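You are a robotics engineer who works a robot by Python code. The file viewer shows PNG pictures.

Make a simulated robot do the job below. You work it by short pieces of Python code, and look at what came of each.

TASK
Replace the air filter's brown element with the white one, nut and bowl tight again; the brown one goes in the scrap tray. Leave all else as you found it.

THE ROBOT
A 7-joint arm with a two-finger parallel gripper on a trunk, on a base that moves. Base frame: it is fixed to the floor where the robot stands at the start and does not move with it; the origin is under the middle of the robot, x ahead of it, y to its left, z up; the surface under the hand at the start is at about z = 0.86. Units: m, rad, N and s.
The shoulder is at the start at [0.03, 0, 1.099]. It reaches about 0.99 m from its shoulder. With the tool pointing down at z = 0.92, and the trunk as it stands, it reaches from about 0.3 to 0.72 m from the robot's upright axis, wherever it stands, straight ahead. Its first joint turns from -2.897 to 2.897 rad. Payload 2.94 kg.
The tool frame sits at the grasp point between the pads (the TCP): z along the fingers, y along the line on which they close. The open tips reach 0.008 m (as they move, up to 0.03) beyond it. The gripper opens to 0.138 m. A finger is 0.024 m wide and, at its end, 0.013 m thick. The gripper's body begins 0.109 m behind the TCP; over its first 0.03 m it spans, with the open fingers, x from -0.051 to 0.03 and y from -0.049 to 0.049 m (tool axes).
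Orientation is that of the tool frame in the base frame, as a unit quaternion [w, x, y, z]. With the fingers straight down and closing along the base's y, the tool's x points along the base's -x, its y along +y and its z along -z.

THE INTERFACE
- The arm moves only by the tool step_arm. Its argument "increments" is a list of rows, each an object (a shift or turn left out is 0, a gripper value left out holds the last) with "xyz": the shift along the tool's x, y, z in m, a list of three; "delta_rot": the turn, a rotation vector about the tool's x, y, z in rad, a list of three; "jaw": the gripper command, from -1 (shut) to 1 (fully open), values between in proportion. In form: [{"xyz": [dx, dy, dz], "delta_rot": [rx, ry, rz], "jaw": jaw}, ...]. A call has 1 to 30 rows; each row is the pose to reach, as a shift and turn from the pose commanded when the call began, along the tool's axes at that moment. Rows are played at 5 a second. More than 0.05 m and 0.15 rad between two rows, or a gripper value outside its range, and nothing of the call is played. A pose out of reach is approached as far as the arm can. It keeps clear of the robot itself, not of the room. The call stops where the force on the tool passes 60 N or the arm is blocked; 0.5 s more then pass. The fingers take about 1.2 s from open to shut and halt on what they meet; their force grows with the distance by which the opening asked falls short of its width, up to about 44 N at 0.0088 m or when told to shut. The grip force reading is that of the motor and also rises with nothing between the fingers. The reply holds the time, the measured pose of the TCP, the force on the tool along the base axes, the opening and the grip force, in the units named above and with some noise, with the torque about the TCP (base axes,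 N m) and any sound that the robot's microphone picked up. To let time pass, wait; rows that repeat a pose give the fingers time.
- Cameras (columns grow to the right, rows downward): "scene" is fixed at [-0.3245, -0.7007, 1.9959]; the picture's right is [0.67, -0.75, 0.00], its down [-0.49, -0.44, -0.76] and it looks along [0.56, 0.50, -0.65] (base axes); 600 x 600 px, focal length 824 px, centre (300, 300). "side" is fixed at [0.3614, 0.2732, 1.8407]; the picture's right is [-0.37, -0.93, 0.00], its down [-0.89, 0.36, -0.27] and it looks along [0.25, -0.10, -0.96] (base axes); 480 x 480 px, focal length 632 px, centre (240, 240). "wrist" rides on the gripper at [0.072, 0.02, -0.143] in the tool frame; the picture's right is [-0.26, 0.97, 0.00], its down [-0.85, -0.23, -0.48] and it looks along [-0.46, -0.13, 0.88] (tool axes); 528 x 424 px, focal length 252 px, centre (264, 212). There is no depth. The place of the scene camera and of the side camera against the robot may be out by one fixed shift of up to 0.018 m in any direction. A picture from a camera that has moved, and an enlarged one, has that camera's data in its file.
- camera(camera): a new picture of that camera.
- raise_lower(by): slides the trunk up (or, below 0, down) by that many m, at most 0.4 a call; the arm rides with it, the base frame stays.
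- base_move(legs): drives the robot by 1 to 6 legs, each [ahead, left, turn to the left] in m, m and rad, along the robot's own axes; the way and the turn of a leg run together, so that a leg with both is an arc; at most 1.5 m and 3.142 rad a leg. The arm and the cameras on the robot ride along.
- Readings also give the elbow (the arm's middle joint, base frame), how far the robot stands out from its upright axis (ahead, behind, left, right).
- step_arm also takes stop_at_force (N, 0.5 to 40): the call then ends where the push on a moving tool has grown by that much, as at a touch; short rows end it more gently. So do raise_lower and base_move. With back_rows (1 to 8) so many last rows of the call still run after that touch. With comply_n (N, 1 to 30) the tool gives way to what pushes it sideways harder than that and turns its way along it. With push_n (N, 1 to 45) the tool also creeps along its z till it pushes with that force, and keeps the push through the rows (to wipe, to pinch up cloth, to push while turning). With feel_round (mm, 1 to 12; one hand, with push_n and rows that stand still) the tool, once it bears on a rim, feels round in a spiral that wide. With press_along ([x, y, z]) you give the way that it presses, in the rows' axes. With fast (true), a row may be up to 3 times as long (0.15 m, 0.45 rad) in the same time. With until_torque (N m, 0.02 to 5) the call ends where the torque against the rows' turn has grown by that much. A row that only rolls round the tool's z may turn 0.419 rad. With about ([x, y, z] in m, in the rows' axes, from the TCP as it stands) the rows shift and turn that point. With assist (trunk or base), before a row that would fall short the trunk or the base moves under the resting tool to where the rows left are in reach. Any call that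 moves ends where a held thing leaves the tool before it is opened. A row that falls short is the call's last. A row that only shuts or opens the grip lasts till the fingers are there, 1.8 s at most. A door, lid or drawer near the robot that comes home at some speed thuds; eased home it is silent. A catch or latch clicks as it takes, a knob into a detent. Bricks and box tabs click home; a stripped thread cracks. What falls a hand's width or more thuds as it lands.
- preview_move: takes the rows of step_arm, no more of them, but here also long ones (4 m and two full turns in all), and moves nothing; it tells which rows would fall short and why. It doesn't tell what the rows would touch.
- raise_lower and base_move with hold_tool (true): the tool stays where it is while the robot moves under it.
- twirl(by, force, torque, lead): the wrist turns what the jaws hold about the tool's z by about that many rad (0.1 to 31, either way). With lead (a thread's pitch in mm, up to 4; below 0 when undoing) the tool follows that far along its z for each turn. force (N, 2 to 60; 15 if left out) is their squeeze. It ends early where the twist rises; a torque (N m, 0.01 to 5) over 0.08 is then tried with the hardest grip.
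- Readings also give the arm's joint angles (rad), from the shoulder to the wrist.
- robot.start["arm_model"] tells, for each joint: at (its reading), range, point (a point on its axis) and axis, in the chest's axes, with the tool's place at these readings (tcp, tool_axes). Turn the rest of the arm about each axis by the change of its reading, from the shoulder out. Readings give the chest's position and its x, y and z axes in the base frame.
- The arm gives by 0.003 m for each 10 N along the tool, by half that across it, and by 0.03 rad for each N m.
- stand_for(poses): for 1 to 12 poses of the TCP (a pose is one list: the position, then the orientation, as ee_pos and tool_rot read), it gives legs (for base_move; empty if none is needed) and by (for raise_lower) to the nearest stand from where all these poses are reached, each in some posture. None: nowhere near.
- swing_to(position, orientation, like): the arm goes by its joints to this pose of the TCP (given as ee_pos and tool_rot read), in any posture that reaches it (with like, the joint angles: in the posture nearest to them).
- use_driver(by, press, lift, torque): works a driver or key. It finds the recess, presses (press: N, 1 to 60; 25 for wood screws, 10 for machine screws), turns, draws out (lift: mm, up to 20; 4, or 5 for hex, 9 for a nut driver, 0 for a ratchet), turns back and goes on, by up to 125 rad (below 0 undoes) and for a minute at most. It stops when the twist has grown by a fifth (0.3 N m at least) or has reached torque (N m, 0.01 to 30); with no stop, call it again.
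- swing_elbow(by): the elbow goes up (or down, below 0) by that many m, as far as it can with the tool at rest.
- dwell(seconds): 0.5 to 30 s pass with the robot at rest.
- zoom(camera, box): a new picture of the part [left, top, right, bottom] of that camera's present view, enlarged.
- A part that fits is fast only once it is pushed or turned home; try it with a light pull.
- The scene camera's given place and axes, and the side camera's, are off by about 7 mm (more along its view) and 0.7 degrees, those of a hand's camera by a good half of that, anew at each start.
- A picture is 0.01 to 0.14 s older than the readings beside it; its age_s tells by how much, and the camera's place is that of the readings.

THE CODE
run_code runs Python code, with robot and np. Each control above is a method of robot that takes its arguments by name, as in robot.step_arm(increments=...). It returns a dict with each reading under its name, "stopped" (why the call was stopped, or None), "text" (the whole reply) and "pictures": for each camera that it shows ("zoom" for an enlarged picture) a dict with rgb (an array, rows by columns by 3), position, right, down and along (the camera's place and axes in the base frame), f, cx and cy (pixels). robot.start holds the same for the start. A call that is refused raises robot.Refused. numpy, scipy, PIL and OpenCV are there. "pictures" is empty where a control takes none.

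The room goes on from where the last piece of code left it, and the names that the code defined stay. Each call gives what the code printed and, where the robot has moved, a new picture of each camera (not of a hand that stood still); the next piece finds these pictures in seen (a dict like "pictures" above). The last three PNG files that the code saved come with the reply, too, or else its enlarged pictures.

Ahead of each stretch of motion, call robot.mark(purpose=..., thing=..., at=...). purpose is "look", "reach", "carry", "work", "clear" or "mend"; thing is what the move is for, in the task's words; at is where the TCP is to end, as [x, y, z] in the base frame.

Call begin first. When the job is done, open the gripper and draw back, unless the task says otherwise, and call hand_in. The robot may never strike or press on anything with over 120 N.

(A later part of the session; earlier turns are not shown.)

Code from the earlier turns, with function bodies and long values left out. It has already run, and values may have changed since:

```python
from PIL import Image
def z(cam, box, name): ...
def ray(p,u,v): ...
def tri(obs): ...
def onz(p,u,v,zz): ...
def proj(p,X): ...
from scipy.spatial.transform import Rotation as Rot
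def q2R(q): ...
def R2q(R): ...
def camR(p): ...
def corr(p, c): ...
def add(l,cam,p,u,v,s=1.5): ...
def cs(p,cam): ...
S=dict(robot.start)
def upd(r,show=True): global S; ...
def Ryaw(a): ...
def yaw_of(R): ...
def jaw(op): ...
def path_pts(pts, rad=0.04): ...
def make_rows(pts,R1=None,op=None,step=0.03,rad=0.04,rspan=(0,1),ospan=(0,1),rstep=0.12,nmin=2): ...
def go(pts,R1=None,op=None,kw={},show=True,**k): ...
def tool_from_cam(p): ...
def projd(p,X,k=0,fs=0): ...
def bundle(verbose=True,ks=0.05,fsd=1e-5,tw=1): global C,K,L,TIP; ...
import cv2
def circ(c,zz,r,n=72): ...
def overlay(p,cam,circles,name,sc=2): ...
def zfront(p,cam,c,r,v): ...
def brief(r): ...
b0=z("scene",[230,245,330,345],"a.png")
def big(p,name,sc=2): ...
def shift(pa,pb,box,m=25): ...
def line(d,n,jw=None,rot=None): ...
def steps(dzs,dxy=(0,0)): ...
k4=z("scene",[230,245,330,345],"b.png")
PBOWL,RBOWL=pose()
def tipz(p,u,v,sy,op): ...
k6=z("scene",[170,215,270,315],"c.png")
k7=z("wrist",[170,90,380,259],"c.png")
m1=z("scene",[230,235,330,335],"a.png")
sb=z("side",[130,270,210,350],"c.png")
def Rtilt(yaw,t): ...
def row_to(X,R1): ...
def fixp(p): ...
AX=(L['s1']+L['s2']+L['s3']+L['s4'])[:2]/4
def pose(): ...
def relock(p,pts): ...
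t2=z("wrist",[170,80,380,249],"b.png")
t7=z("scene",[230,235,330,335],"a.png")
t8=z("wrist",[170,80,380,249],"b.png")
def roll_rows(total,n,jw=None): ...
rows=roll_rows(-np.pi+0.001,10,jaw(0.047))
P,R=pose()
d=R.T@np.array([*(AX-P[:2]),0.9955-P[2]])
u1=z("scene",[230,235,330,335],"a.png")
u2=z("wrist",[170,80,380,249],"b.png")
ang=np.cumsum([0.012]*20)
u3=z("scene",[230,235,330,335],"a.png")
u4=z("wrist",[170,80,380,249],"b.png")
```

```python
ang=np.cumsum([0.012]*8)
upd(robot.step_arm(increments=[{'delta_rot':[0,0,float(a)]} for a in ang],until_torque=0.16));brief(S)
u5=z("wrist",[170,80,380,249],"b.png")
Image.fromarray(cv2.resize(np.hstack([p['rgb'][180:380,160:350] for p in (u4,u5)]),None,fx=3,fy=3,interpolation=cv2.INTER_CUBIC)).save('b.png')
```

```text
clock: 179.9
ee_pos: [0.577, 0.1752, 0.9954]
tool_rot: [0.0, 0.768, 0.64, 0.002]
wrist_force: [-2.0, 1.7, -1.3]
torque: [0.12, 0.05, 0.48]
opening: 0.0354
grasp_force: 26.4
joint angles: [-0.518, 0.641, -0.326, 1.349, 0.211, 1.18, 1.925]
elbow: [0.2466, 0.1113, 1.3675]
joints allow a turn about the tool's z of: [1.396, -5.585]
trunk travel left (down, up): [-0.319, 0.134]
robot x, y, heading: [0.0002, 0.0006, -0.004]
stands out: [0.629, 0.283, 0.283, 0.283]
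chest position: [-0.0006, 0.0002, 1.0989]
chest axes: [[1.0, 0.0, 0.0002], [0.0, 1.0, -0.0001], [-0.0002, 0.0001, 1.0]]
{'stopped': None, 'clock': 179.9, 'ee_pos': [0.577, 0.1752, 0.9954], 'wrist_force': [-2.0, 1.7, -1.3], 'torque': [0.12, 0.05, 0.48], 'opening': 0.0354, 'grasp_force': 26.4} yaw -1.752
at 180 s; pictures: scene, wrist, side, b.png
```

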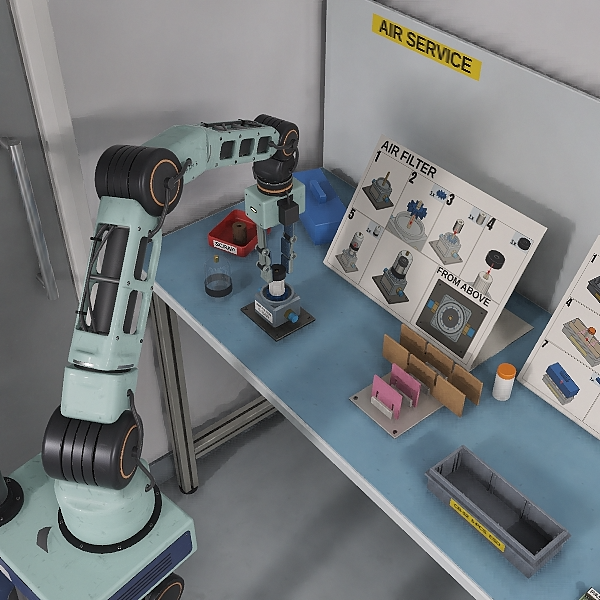

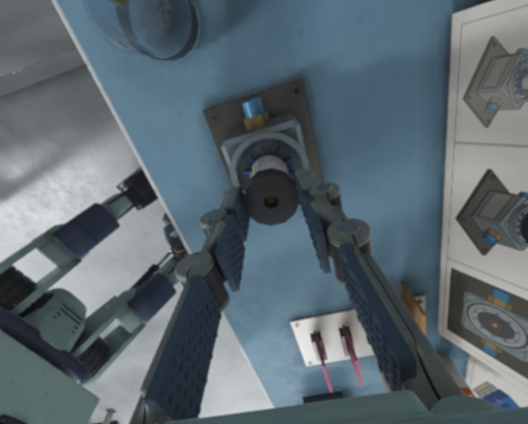

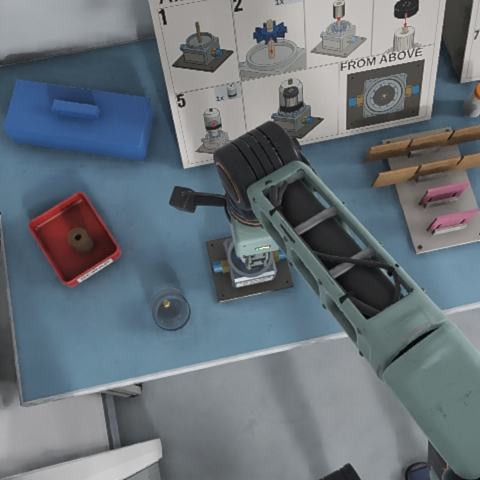

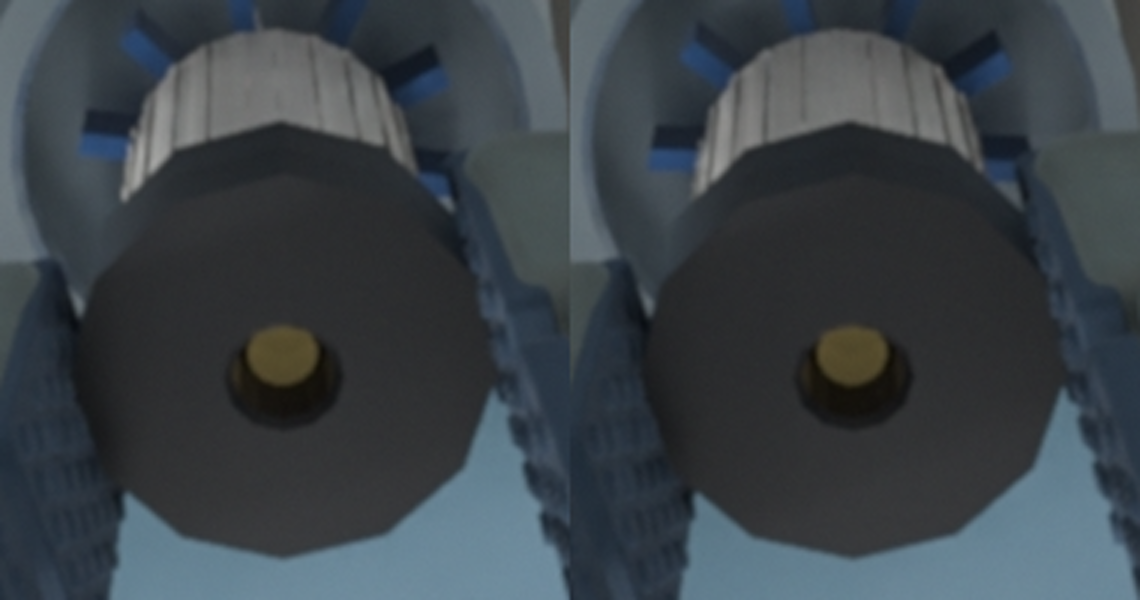

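```python
BP,e=tri([(cs(k7,'wrist'),260,384),(cs(k6,'scene'),277.7,248),(cs(sb,'side'),216,199)]);print(BP,e,PBOWL)
robot.mark(purpose="clear",thing="nut",at=[0.576,0.176,1.04])
upd(robot.step_arm(increments=[{'jaw':jaw(0.056)}]),False);brief(S)
P,R=pose()
B=(BP[:2]+PBOWL[:2])/2
tgt=np.array([*B,0.926])
rows=make_rows([[*P[:2],1.055],[*B,1.055],tgt],Ryaw(0.181),0.078,step=0.03,rad=[0.035,0.055],rspan=(0.06,0.92),ospan=(0.15,1),rstep=0.145)
print(len(rows),robot.preview_move(increments=rows)['text'],rows[-1])
robot.mark(purpose="reach",thing="bowl",at=tgt.tolist())
upd(robot.step_arm(increments=rows));print(tgt,pose())
v1=z("scene",[170,215,270,315],"a.png");print(shift(k6,v1,(260,235,296,288)))
v2=z("wrist",[170,90,380,259],"b.png")
v3=z("scene",[230,245,330,345],"c.png");print(shift(k4,v3,(255,130,310,165)))
```

```text
[0.546  0.3151 0.9582] [np.float64(0.000282939578917518), np.float64(0.00038590369648619104), np.float64(0.00018574258474624364)] [0.5459 0.3146 0.9281]
{'stopped': None, 'clock': 180.7, 'ee_pos': [0.5773, 0.1748, 0.9956], 'wrist_force': [-0.4, 0.3, 0.6], 'mean force': [-0.64, 0.61, -0.07], 'torque': [0.02, 0.0, 0.0], 'opening': 0.0563, 'grasp_force': 0.1} yaw -1.771
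22 every row is in reach {'xyz': [0.13042552527844478, -0.05723467045080066, 0.06946428668924544], 'delta_rot': [0.004974430789148005, 0.0035637275988677597, -1.9502508204239095], 'jaw': 0.13043478260869557}
clock: 185.6
ee_pos: [0.5466, 0.3155, 0.9258]
tool_rot: [-0.001, -0.091, 0.996, 0.0]
wrist_force: [-0.8, -0.9, 0.1]
torque: [-0.01, -0.03, -0.02]
opening: 0.0777
grasp_force: 0.1
joint angles: [-0.497, 0.791, 0.084, 1.26, -0.066, 1.096, 0.403]
elbow: [0.2745, 0.1365, 1.3256]
joints allow a turn about the tool's z of: [2.967, -3.84]
trunk travel left (down, up): [-0.319, 0.134]
robot x, y, heading: [0.0002, 0.0006, -0.004]
stands out: [0.601, 0.283, 0.377, 0.283]
chest position: [-0.0005, 0.0001, 1.0989]
chest axes: [[1.0, 0.0, 0.0], [0.0, 1.0, 0.0], [0.0, 0.0, 1.0]]
[0.5459 0.3149 0.926 ] (array([0.5457, 0.3152, 0.9261]), array([[-0.9832, -0.1825, -0.0014],
       [-0.1825,  0.9832,  0.0029],
       [ 0.0008,  0.0031, -1.    ]]))
(0.0, 0.0, 0.9691713452339172)
(0.0, 0.0, 0.9722880721092224)
at 186 s; pictures: scene, wrist, side, a.png, b.png, c.png
```

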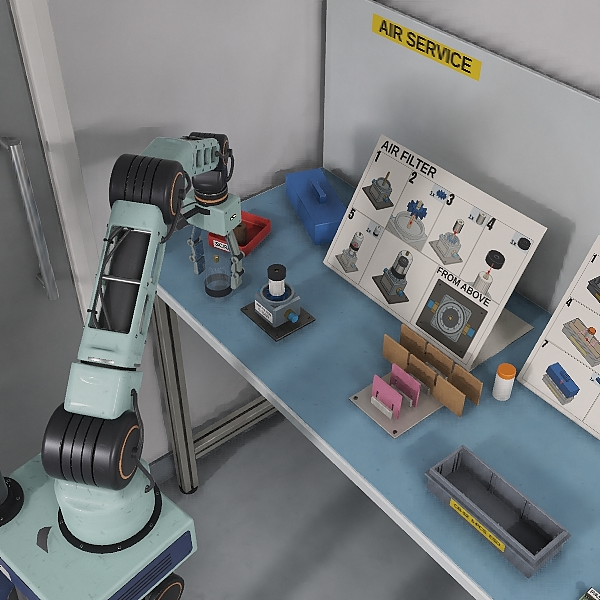

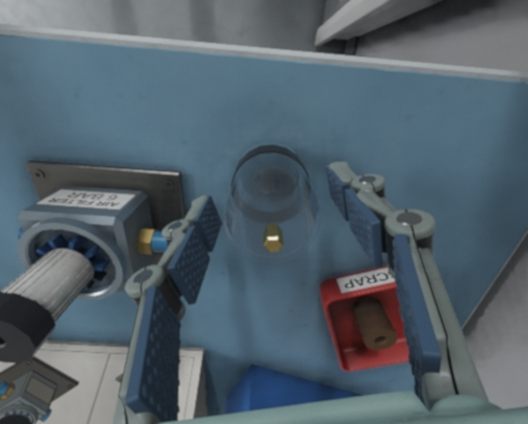

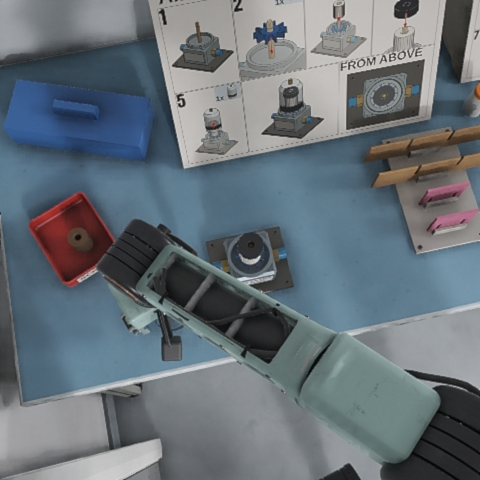

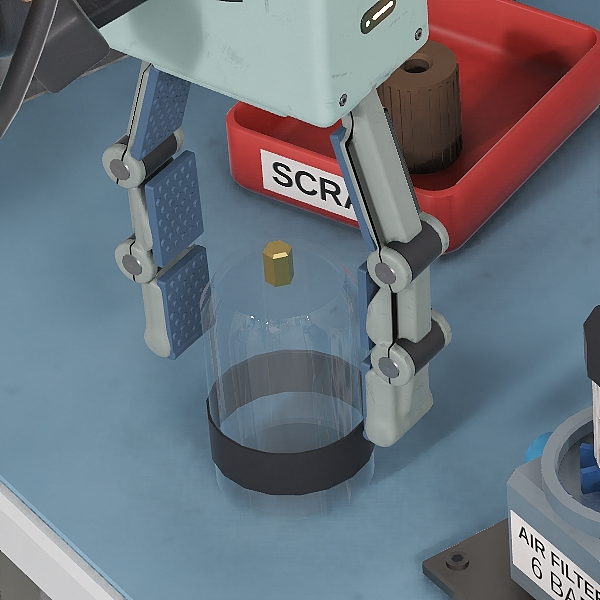

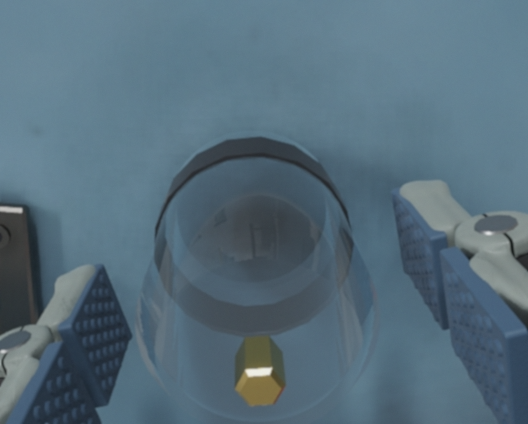

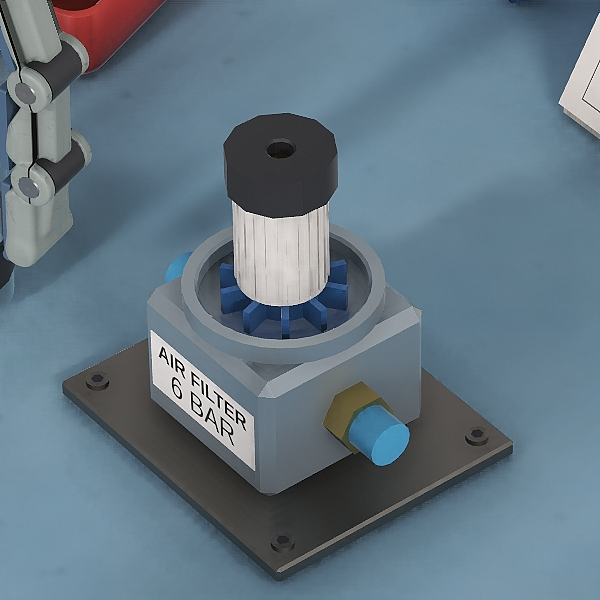

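```python
upd(robot.step_arm(increments=[{'jaw':jaw(0.064)},{'jaw':jaw(0.046)}]),False);brief(S)
PB,RB=pose();print(PB)
x0=z("wrist",[170,90,380,259],"b.png");print(shift(v2,x0,(232,332,290,408),12))
if 0.051<S['opening']<0.058 and S['grasp_force']>15:
    robot.mark(purpose="carry",thing="bowl",at=[float(AX[0]),float(AX[1]),0.988])
    R1=Rot.from_rotvec([0,0,1.5]).as_matrix()@RB
    go([[*PB[:2],1.1],[*AX,1.1],[*AX,1.0]],R1,None,step=0.028,rad=[0.085,0.028],rspan=(0.08,0.75),rstep=0.145);print(pose())
x1=z("scene",[230,235,330,335],"a.png");big(x1,'a.png')
x2=z("wrist",[170,90,380,259],"b.png");big(x2,'b.png')
for n in ['rod','s1','s2','s3','s4']: print(n,2*proj(cs(x2,'wrist'),L[n]))
```

```text
{'stopped': None, 'clock': 186.7, 'ee_pos': [0.5467, 0.3155, 0.9259], 'wrist_force': [-0.9, -0.5, 0.3], 'mean force': [0.03, -0.05, -0.05], 'torque': [-0.03, -0.01, 0.03], 'opening': 0.0543, 'grasp_force': 34.7} yaw 0.182
[0.5459 0.3153 0.9262]
(-0.5, -1.0, 0.9932546615600586)
clock: 191.4
ee_pos: [0.5778, 0.1784, 0.9996]
tool_rot: [0.003, 0.744, -0.668, 0.001]
wrist_force: [-0.4, 0.1, -0.6]
torque: [0.0, 0.04, -0.01]
opening: 0.0543
grasp_force: 34.2
joint angles: [-0.096, 0.649, 0.351, 1.33, -0.229, 1.208, -1.215]
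elbow: [0.2722, 0.0342, 1.3675]
joints allow a turn about the tool's z of: [4.887, -2.094]
trunk travel left (down, up): [-0.319, 0.134]
robot x, y, heading: [0.0002, 0.0006, -0.004]
stands out: [0.628, 0.283, 0.283, 0.283]
chest position: [-0.0003, 0.0002, 1.0989]
chest axes: [[1.0, 0.0, -0.0002], [0.0, 1.0, -0.0001], [0.0002, 0.0001, 1.0]]
(array([0.5761, 0.1781, 0.999 ]), array([[ 0.1085, -0.9941, -0.0063],
       [-0.9941, -0.1084, -0.0065],
       [ 0.0058,  0.0069, -1.    ]]))
rod [501.2045 526.2912]
s1 [709.0598  51.5486]
s2 [669.5154 541.0504]
s3 [276.7077  51.9585]
s4 [308.729  540.8615]
at 191 s; pictures: scene, wrist, side, a.png, b.png
```

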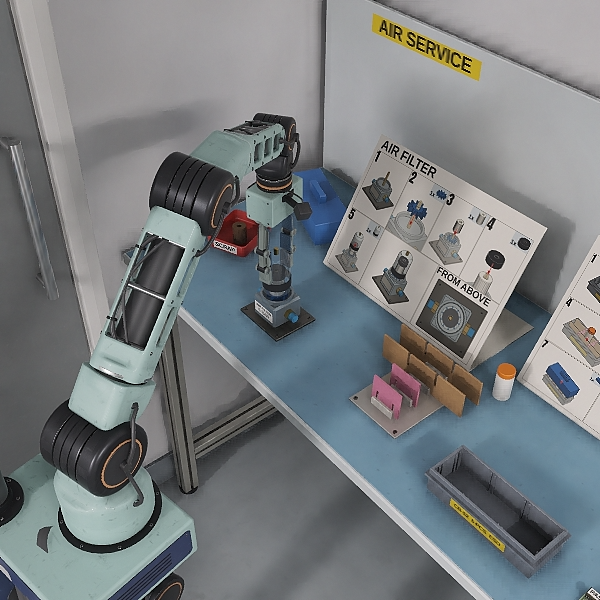

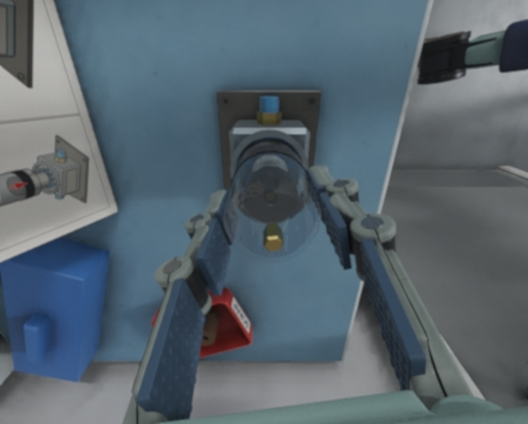

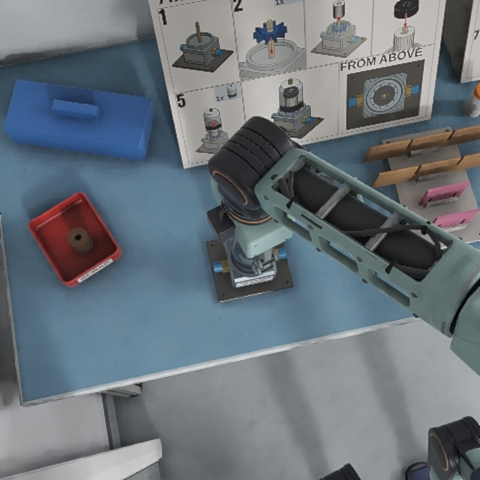

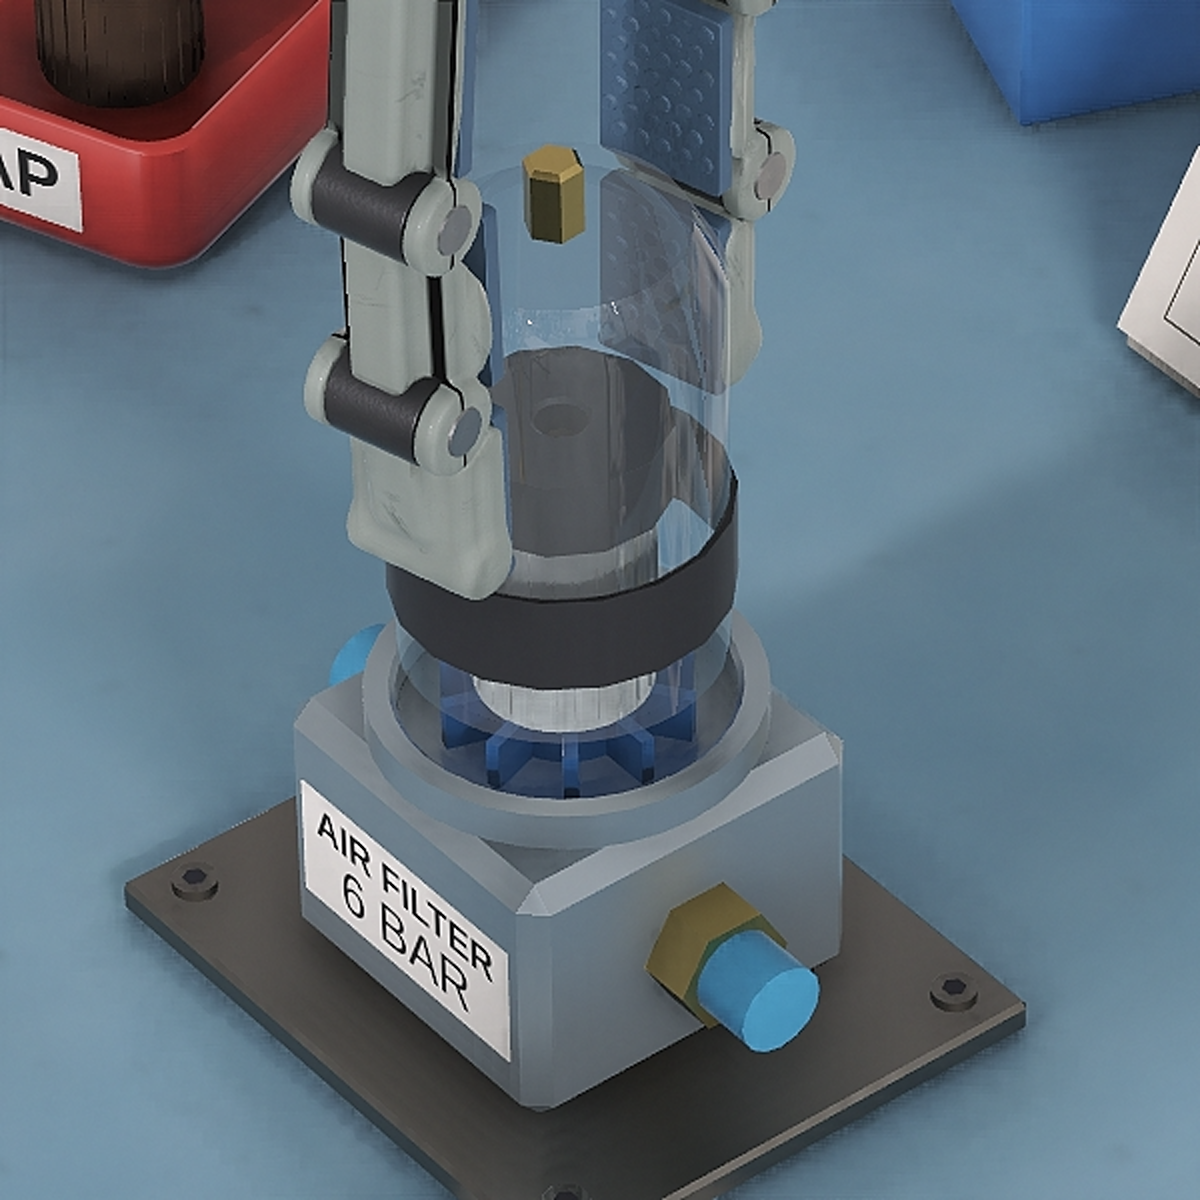

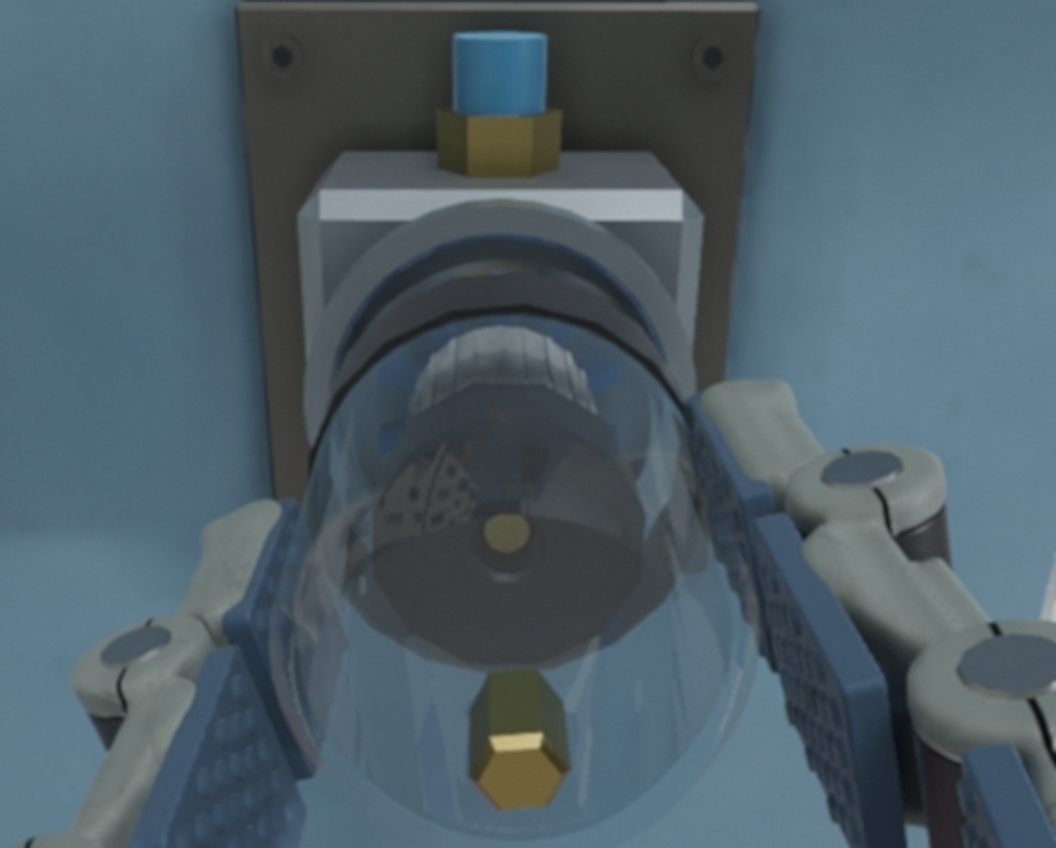

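```python
qw=relock(x2,{'s1':(356.3,28.3),'s3':(141.2,28.3),'rod':(253.3,266.3)})
X,e=tri([(qw,260,386),(cs(x1,'scene'),276.2,80.7)]);print(X,e,'offset to axis',AX-X[:2])
P,R=pose();Rm=q2R(S['tool_rot']);ax=(R+Rm)/2@RB.T@np.array([0,0,-1.]);print('axis',ax)
Xt=X+ax*(X[2]-P[2]);d=AX-Xt[:2];rv=R.T@np.cross(ax,[0,0,-1.]);print(d,rv)
if np.linalg.norm(d)<0.004:
    rows=steps([.001,.004,.007,.009,.011,.013,.015,.017,.019,.021,.023],d)
    for row in rows: row['delta_rot']=rv.tolist()
    upd(robot.step_arm(increments=rows,stop_at_force=6));print(pose())
x3=z("scene",[230,245,330,345],"a.png");big(x3,'a.png');print(shift(b0,x3,(258,50,300,110),30))
x4=z("wrist",[170,90,380,259],"b.png");print(shift(x0,x4,(232,332,290,408),12))
```

```text
relock [ 0.0006 -0.001  -0.    ] 0.9605396828663681
[0.5761 0.1765 1.0317] [np.float64(0.00016178838817735327), np.float64(0.0001617883881773473)] offset to axis [ 0.0001 -0.0001]
axis [-0.0012 -0.0052 -1.    ]
[0.0002 0.0001] [ 0.0017 -0.005  -0.    ]
clock: 193.8
ee_pos: [0.5779, 0.1754, 0.9871]
tool_rot: [-0.002, 0.744, -0.668, -0.004]
wrist_force: [-1.5, 2.4, 0.3]
torque: [0.0, -0.02, 0.02]
opening: 0.0543
grasp_force: 34.7
joint angles: [-0.086, 0.658, 0.353, 1.353, -0.223, 1.171, -1.222]
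elbow: [0.2749, 0.0319, 1.362]
joints allow a turn about the tool's z of: [4.887, -2.094]
trunk travel left (down, up): [-0.32, 0.134]
robot x, y, heading: [0.0002, 0.0006, -0.004]
stands out: [0.628, 0.283, 0.283, 0.283]
chest position: [-0.0007, 0.0003, 1.0988]
chest axes: [[1.0, 0.0001, 0.0002], [-0.0001, 1.0, -0.0002], [-0.0002, 0.0002, 1.0]]
stopped in row 9: the force on the tool changed by as much as was asked; the commanded pose now lies on the row's line, as far along as the tool got
(array([0.5767, 0.1753, 0.9873]), array([[ 0.1074, -0.9942, -0.0026],
       [-0.9942, -0.1074,  0.0067],
       [-0.007 ,  0.0019, -1.    ]]))
(-0.25, -12.75, 0.6515238285064697)
(1.0, 2.0, 0.8322588801383972)
at 194 s; pictures: scene, wrist, side, a.png, b.png
```

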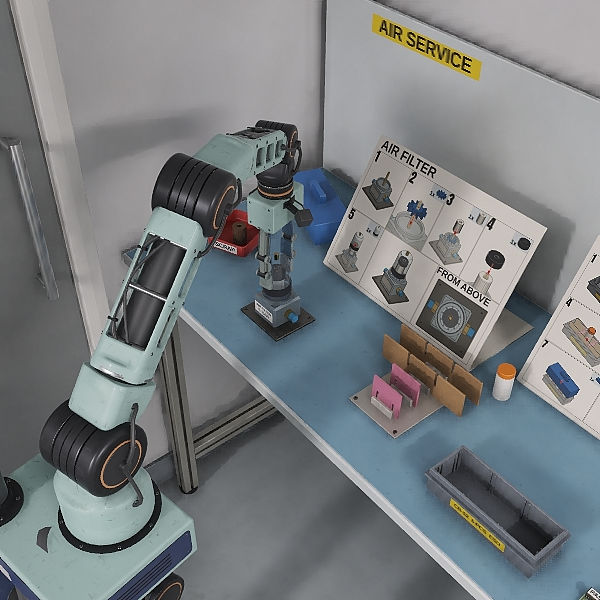

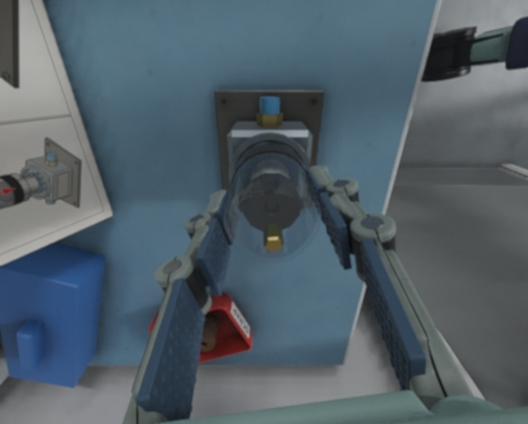

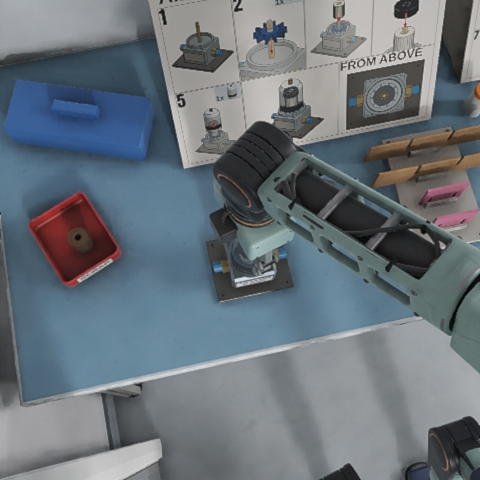

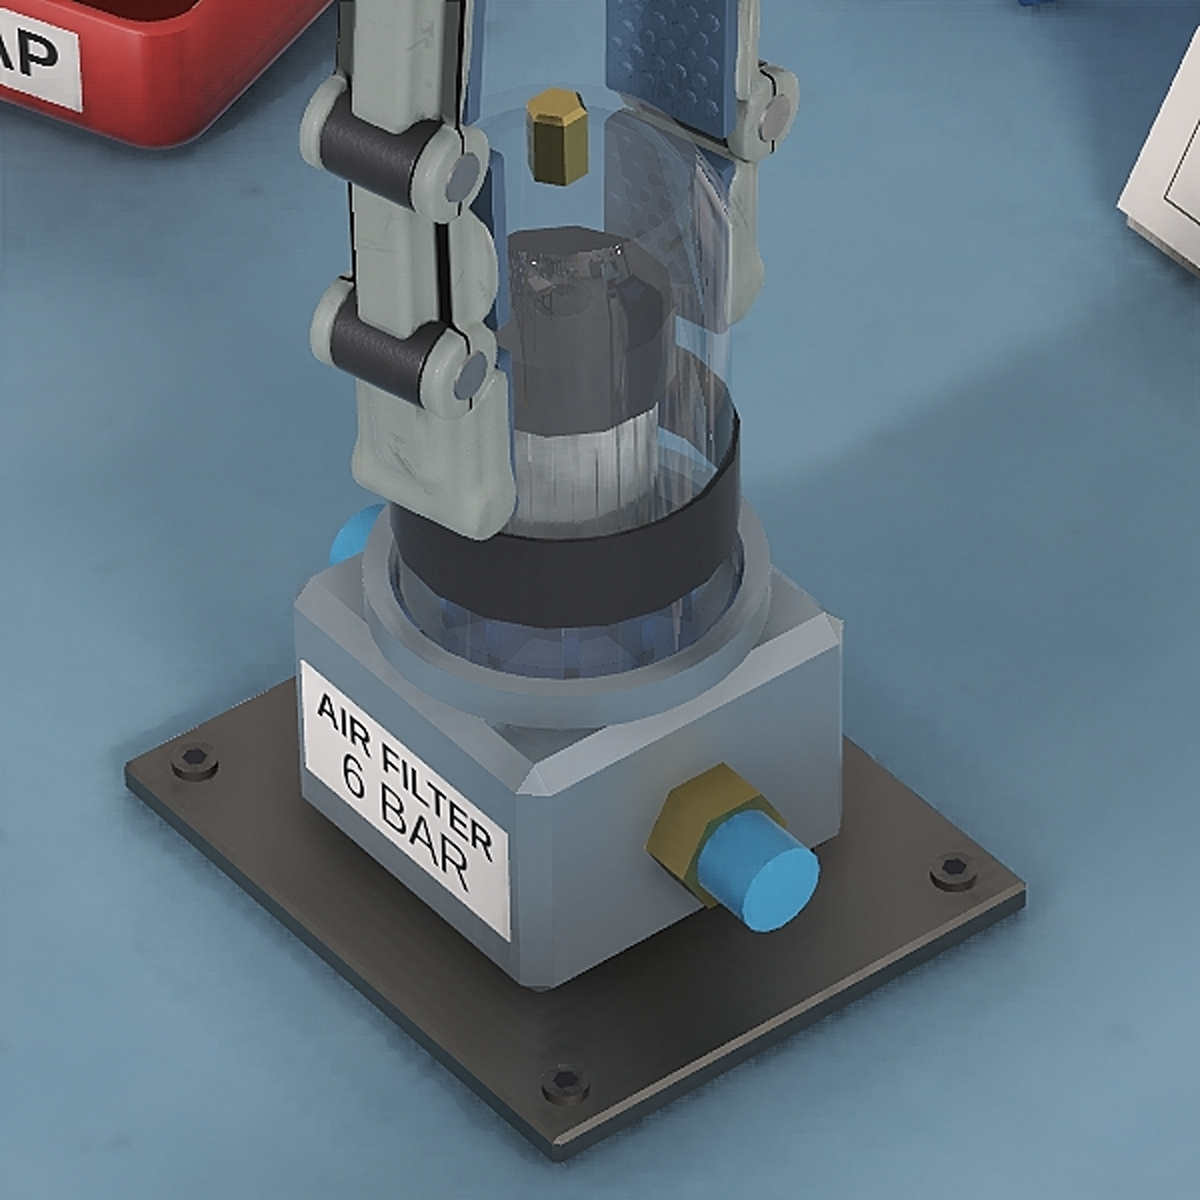

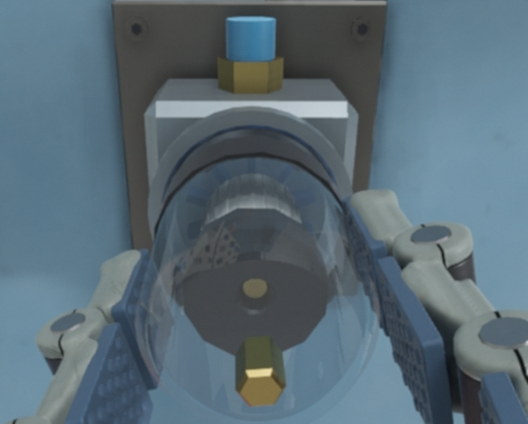

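```python
robot.mark(purpose="work",thing="bowl",at=[float(AX[0]),float(AX[1]),0.982])
YB0=yaw_of(q2R(S['tool_rot']));print(YB0)
upd(robot.step_arm(increments=roll_rows(4.32,14),push_n=6,until_torque=0.3));brief(S);print(pose())
y1=z("scene",[230,245,330,345],"a.png");print(shift(b0,y1,(258,50,300,110),30))
y2=z("wrist",[170,90,380,259],"b.png");print(shift(x0,y2,(232,332,290,408),12))
```

```text
1.6783514928652512
clock: 197.1
ee_pos: [0.5758, 0.1764, 0.9854]
tool_rot: [0.0, 0.969, 0.249, 0.0]
wrist_force: [-4.3, 1.2, 5.9]
torque: [-0.31, -0.16, 0.05]
opening: 0.0543
grasp_force: 34.1
joint angles: [-0.66, 0.7, -0.562, 1.354, 0.377, 1.196, 2.707]
elbow: [0.2437, 0.1401, 1.3548]
joints allow a turn about the tool's z of: [0.524, -6.283]
trunk travel left (down, up): [-0.32, 0.134]
robot x, y, heading: [0.0002, 0.0006, -0.004]
stands out: [0.67, 0.283, 0.283, 0.283]
chest position: [-0.0003, 0.0006, 1.0991]
chest axes: [[1.0, 0.0001, 0.0011], [-0.0001, 1.0, 0.0], [-0.0011, 0.0, 1.0]]
{'stopped': None, 'clock': 197.1, 'ee_pos': [0.5758, 0.1764, 0.9854], 'wrist_force': [-4.3, 1.2, 5.9], 'torque': [-0.31, -0.16, 0.05], 'opening': 0.0543, 'grasp_force': 34.1} yaw -2.639
(array([0.5755, 0.1764, 0.9851]), array([[ 0.8764,  0.4816, -0.0009],
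       [ 0.4816, -0.8764, -0.0025],
       [-0.002 ,  0.0018, -1.    ]]))
(0.0, -8.25, 0.9545519948005676)
(0.75, 2.0, 0.4962633550167084)
at 197 s; pictures: scene, wrist, side, a.png, b.png
```

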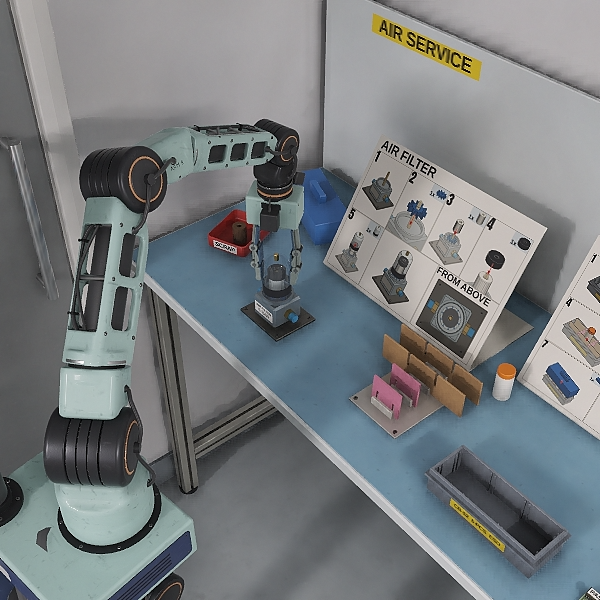

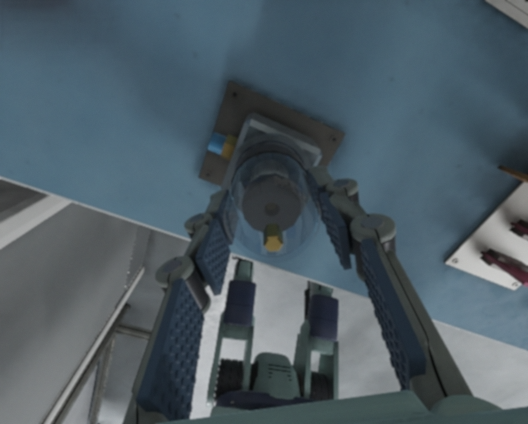

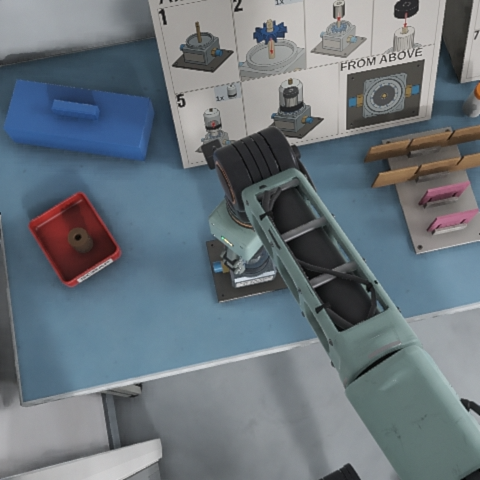

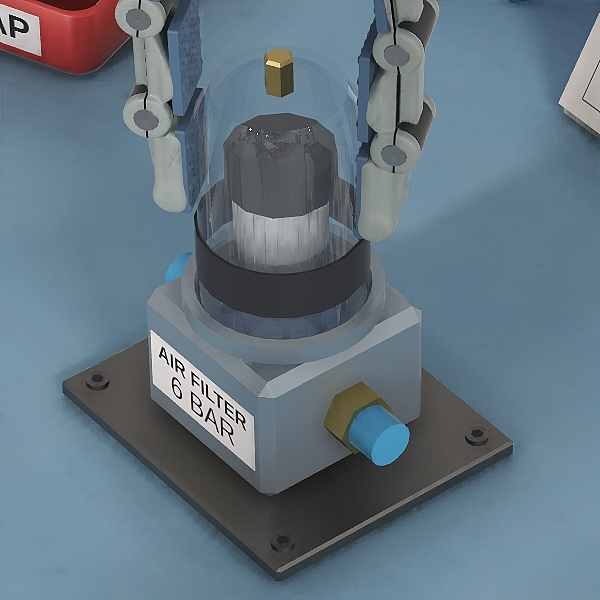

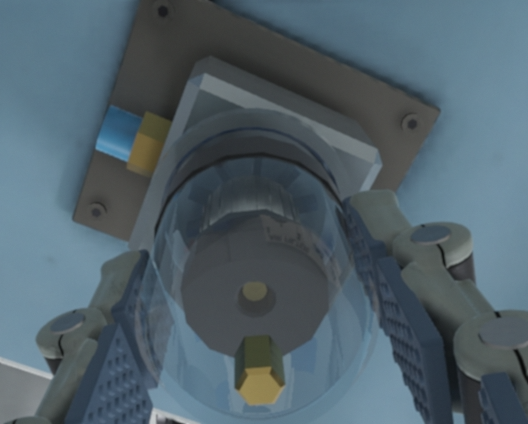

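```python
def regrip(back,zt,opn,shut):
    upd(robot.step_arm(increments=[{'jaw':jaw(opn)}]),False)
    assert S['opening']>opn-0.003,S['text']
    upd(robot.step_arm(increments=roll_rows(-back,14)),False);brief(S)
    P,R=pose();d=R.T@np.array([*(AX-P[:2]),zt-P[2]]);rv=R.T@np.cross(R[:,2],[0,0,-1.]);print(d,rv)
    upd(robot.step_arm(increments=[{'xyz':d.tolist(),'delta_rot':rv.tolist(),'jaw':jaw(opn-0.006)},{'xyz':d.tolist(),'delta_rot':rv.tolist(),'jaw':jaw(shut)}]),False);brief(S)
Y1=yaw_of(q2R(S['tool_rot']));TOT=YB0-Y1
regrip(4.712,0.9835,0.067,0.046)
Y2=yaw_of(q2R(S['tool_rot']))
upd(robot.step_arm(increments=roll_rows(4.712,15),push_n=4,until_torque=0.3));brief(S)
TOT+=Y2-yaw_of(q2R(S['tool_rot']));print('total',TOT)
y3=z("scene",[230,245,330,345],"a.png");print(shift(b0,y3,(258,50,300,110),30))
y4=z("wrist",[170,90,380,259],"b.png")
```

```text
{'stopped': None, 'clock': 201.7, 'ee_pos': [0.5774, 0.1761, 0.9823], 'wrist_force': [-0.3, 0.2, -0.1], 'torque': [0.01, -0.01, -0.05], 'opening': 0.0673, 'grasp_force': 0.0} yaw 2.074
[-0.0013  0.     -0.001 ] [ 0.0069  0.0077 -0.    ]
{'stopped': None, 'clock': 202.8, 'ee_pos': [0.5775, 0.1763, 0.9837], 'wrist_force': [0.5, -0.5, -0.4], 'torque': [-0.03, 0.0, 0.02], 'opening': 0.0538, 'grasp_force': 34.8} yaw 2.074
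clock: 206.4
ee_pos: [0.577, 0.1753, 0.9815]
tool_rot: [-0.003, 0.969, 0.247, 0.002]
wrist_force: [-0.8, -1.1, 3.8]
torque: [0.2, 0.23, 0.04]
opening: 0.0538
grasp_force: 34.0
joint angles: [-0.654, 0.696, -0.55, 1.365, 0.375, 1.18, 2.709]
elbow: [0.2457, 0.1413, 1.3568]
joints allow a turn about the tool's z of: [0.524, -6.283]
trunk travel left (down, up): [-0.319, 0.134]
robot x, y, heading: [0.0002, 0.0006, -0.004]
stands out: [0.67, 0.283, 0.283, 0.283]
chest position: [0.0004, -0.0001, 1.0996]
chest axes: [[1.0, 0.0, 0.0005], [0.0, 1.0, 0.0002], [-0.0005, -0.0002, 1.0]]
{'stopped': None, 'clock': 206.4, 'ee_pos': [0.577, 0.1753, 0.9815], 'wrist_force': [-0.8, -1.1, 3.8], 'torque': [0.2, 0.23, 0.04], 'opening': 0.0538, 'grasp_force': 34.0} yaw -2.642
total 9.033082874590512
(-1.0, -3.25, 0.6686976552009583)
at 206 s; pictures: scene, wrist, side, a.png, b.png
```

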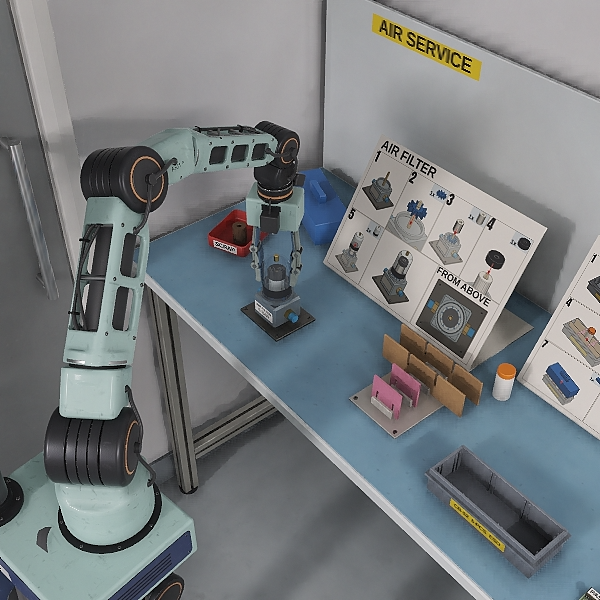

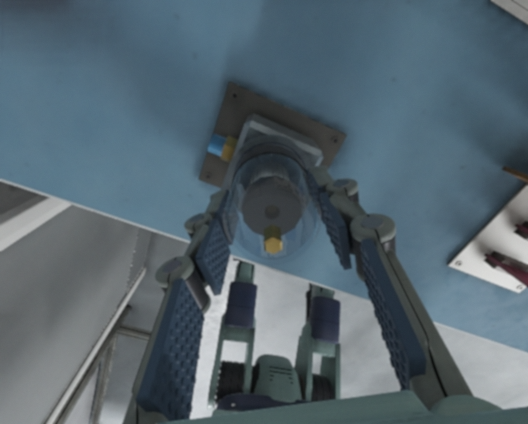

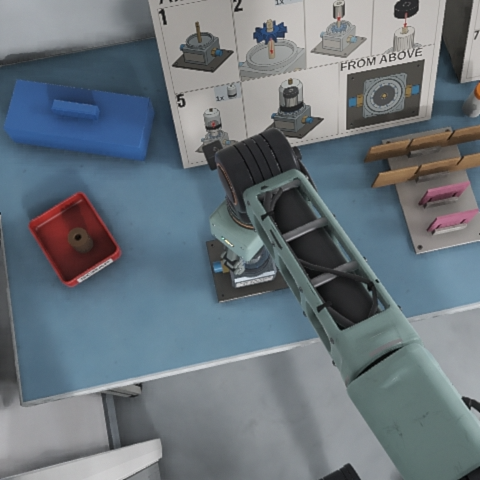

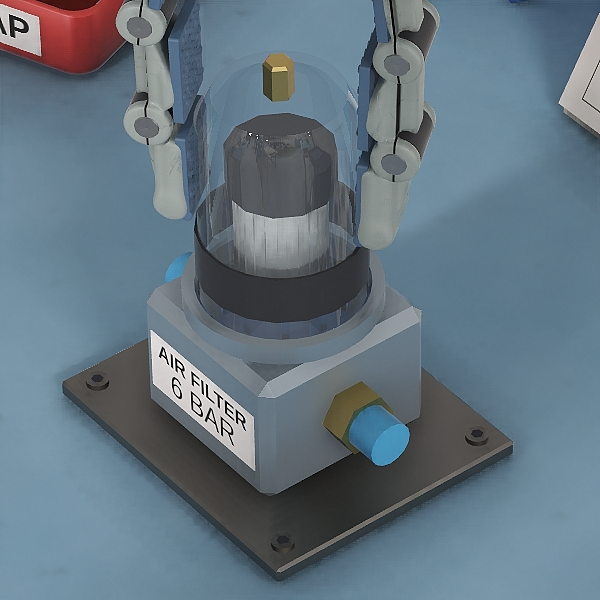

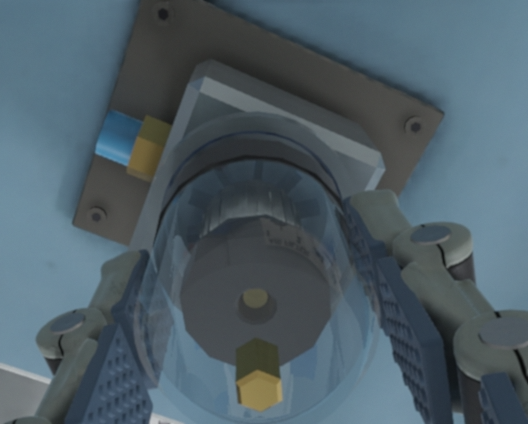

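```python
regrip(4.712,0.9815,0.067,0.044)
Y2=yaw_of(q2R(S['tool_rot']))
ang=np.cumsum([0.2,0.36,0.4,0.4,0.4,0.4,0.36,0.28,0.2,0.12,0.07]+[0.04]*19)
upd(robot.step_arm(increments=[{'delta_rot':[0,0,float(a)]} for a in ang],push_n=4,until_torque=0.7));brief(S)
Y3=yaw_of(q2R(S['tool_rot']));print('total',TOT+Y2-Y3)
y5=z("scene",[230,245,330,345],"a.png");print(shift(b0,y5,(262,50,298,110),30))
y6=z("wrist",[170,90,380,259],"b.png")
```

```text
{'stopped': None, 'clock': 210.6, 'ee_pos': [0.5773, 0.177, 0.9813], 'wrist_force': [0.5, -0.1, 0.0], 'torque': [0.03, 0.02, -0.05], 'opening': 0.0672, 'grasp_force': 0.0} yaw 2.078
[-0.0003 -0.     -0.0007] [-0.0024 -0.0013  0.    ]
{'stopped': None, 'clock': 211.5, 'ee_pos': [0.5761, 0.1766, 0.9804], 'wrist_force': [-1.5, 0.3, -0.2], 'torque': [0.01, 0.05, -0.02], 'opening': 0.054, 'grasp_force': 38.9} yaw 2.076
clock: 217.3
ee_pos: [0.576, 0.1768, 0.9794]
tool_rot: [0.0, 0.675, 0.738, -0.001]
wrist_force: [-0.4, 0.3, -0.6]
torque: [0.08, -0.05, -0.1]
opening: 0.054
grasp_force: 39.1
joint angles: [-0.504, 0.66, -0.302, 1.361, 0.201, 1.152, 1.663]
elbow: [0.2497, 0.108, 1.3636]
joints allow a turn about the tool's z of: [1.745, -5.236]
trunk travel left (down, up): [-0.319, 0.134]
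robot x, y, heading: [0.0002, 0.0006, -0.004]
stands out: [0.627, 0.283, 0.283, 0.283]
chest position: [0.0008, 0.0001, 1.0995]
chest axes: [[1.0, 0.0, 0.0], [0.0, 1.0, 0.0], [0.0, 0.0, 1.0]]
stopped in row 22: the torque grew by the amount asked; the commanded pose is now the measured one
{'stopped': 'stopped in row 22: the torque grew by the amount asked; the commanded pose is now the measured one', 'clock': 217.3, 'ee_pos': [0.576, 0.1768, 0.9794], 'wrist_force': [-0.4, 0.3, -0.6], 'torque': [0.08, -0.05, -0.1], 'opening': 0.054, 'grasp_force': 39.1} yaw -1.482
total 12.59027900640378
(-0.25, -0.25, 0.6607398390769958)
at 217 s; pictures: scene, wrist, side, a.png, b.png
```

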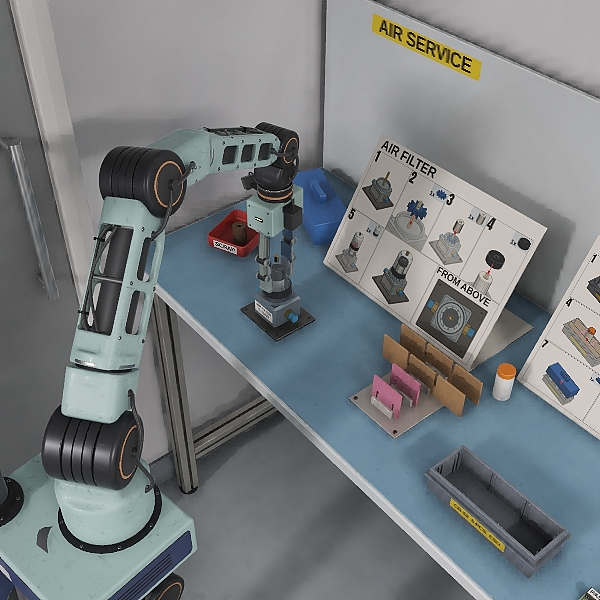

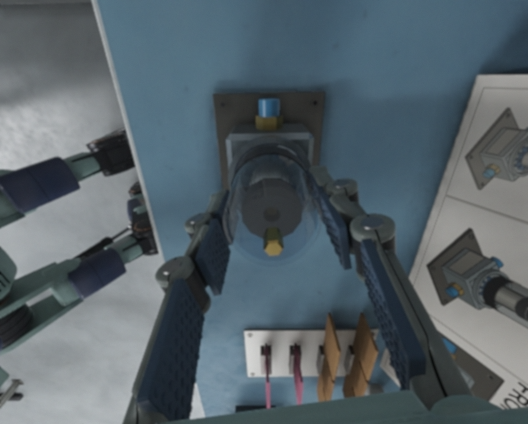

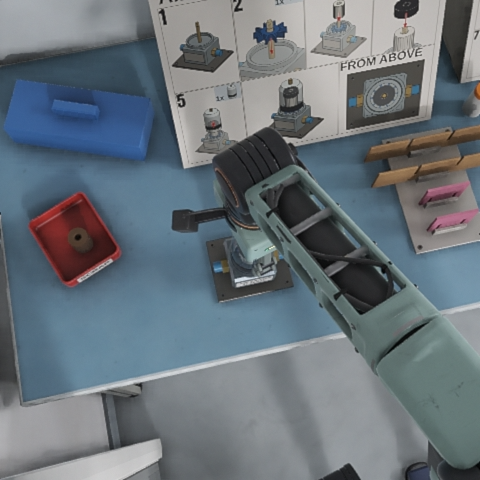

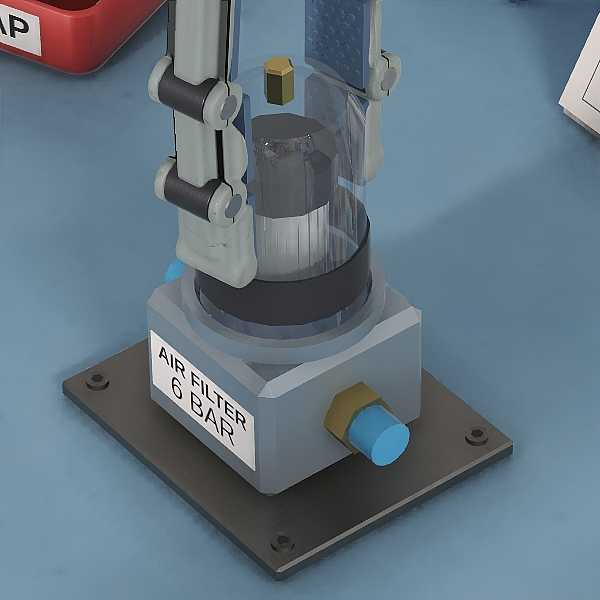

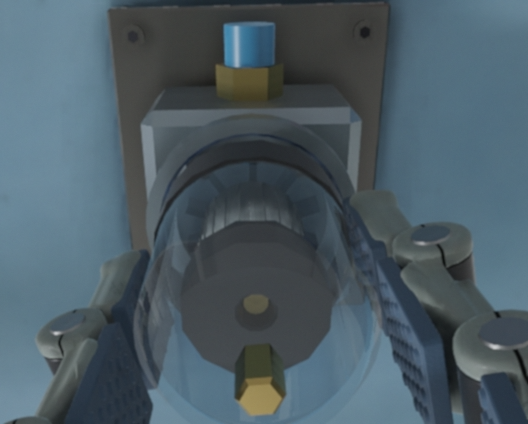

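```python
ang=np.cumsum([0.012]*20)
upd(robot.step_arm(increments=[{'delta_rot':[0,0,float(a)]} for a in ang],until_torque=1.15));brief(S)
Y3=yaw_of(q2R(S['tool_rot']));print('total',TOT+Y2-Y3)
y7=z("scene",[230,245,330,345],"a.png");print(shift(b0,y7,(262,50,298,110),30))
y8=z("wrist",[170,90,380,259],"b.png")
Image.fromarray(cv2.resize(np.hstack([p['rgb'][40:120,245:315] for p in (b0,y5,y7)]),None,fx=5,fy=5,interpolation=cv2.INTER_CUBIC)).save('a.png')
Image.fromarray(cv2.resize(np.hstack([p['rgb'][330:424,215:305] for p in (y6,y8)]),None,fx=5,fy=5,interpolation=cv2.INTER_CUBIC)).save('b.png')
```

```text
clock: 218.9
ee_pos: [0.5761, 0.1766, 0.9794]
tool_rot: [-0.001, 0.679, 0.735, -0.001]
wrist_force: [-0.2, -0.2, 0.3]
torque: [-0.01, 0.0, 0.08]
opening: 0.054
grasp_force: 39.5
joint angles: [-0.504, 0.66, -0.304, 1.361, 0.202, 1.152, 1.672]
elbow: [0.2497, 0.1099, 1.363]
joints allow a turn about the tool's z of: [1.745, -5.411]
trunk travel left (down, up): [-0.319, 0.134]
robot x, y, heading: [0.0002, 0.0006, -0.004]
stands out: [0.627, 0.283, 0.283, 0.283]
chest position: [0.0008, 0.0001, 1.0996]
chest axes: [[1.0, 0.0, 0.0], [0.0, 1.0, 0.0], [0.0, 0.0, 1.0]]
stopped in row 5: the torque grew by the amount asked; the commanded pose is now the measured one
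{'stopped': 'stopped in row 5: the torque grew by the amount asked; the commanded pose is now the measured one', 'clock': 218.9, 'ee_pos': [0.5761, 0.1766, 0.9794], 'wrist_force': [-0.2, -0.2, 0.3], 'torque': [-0.01, 0.0, 0.08], 'opening': 0.054, 'grasp_force': 39.5} yaw -1.492
total 12.600224261069625
(-0.25, -0.25, 0.6554552912712097)
at 219 s; pictures: scene, wrist, side, a.png, b.png
```

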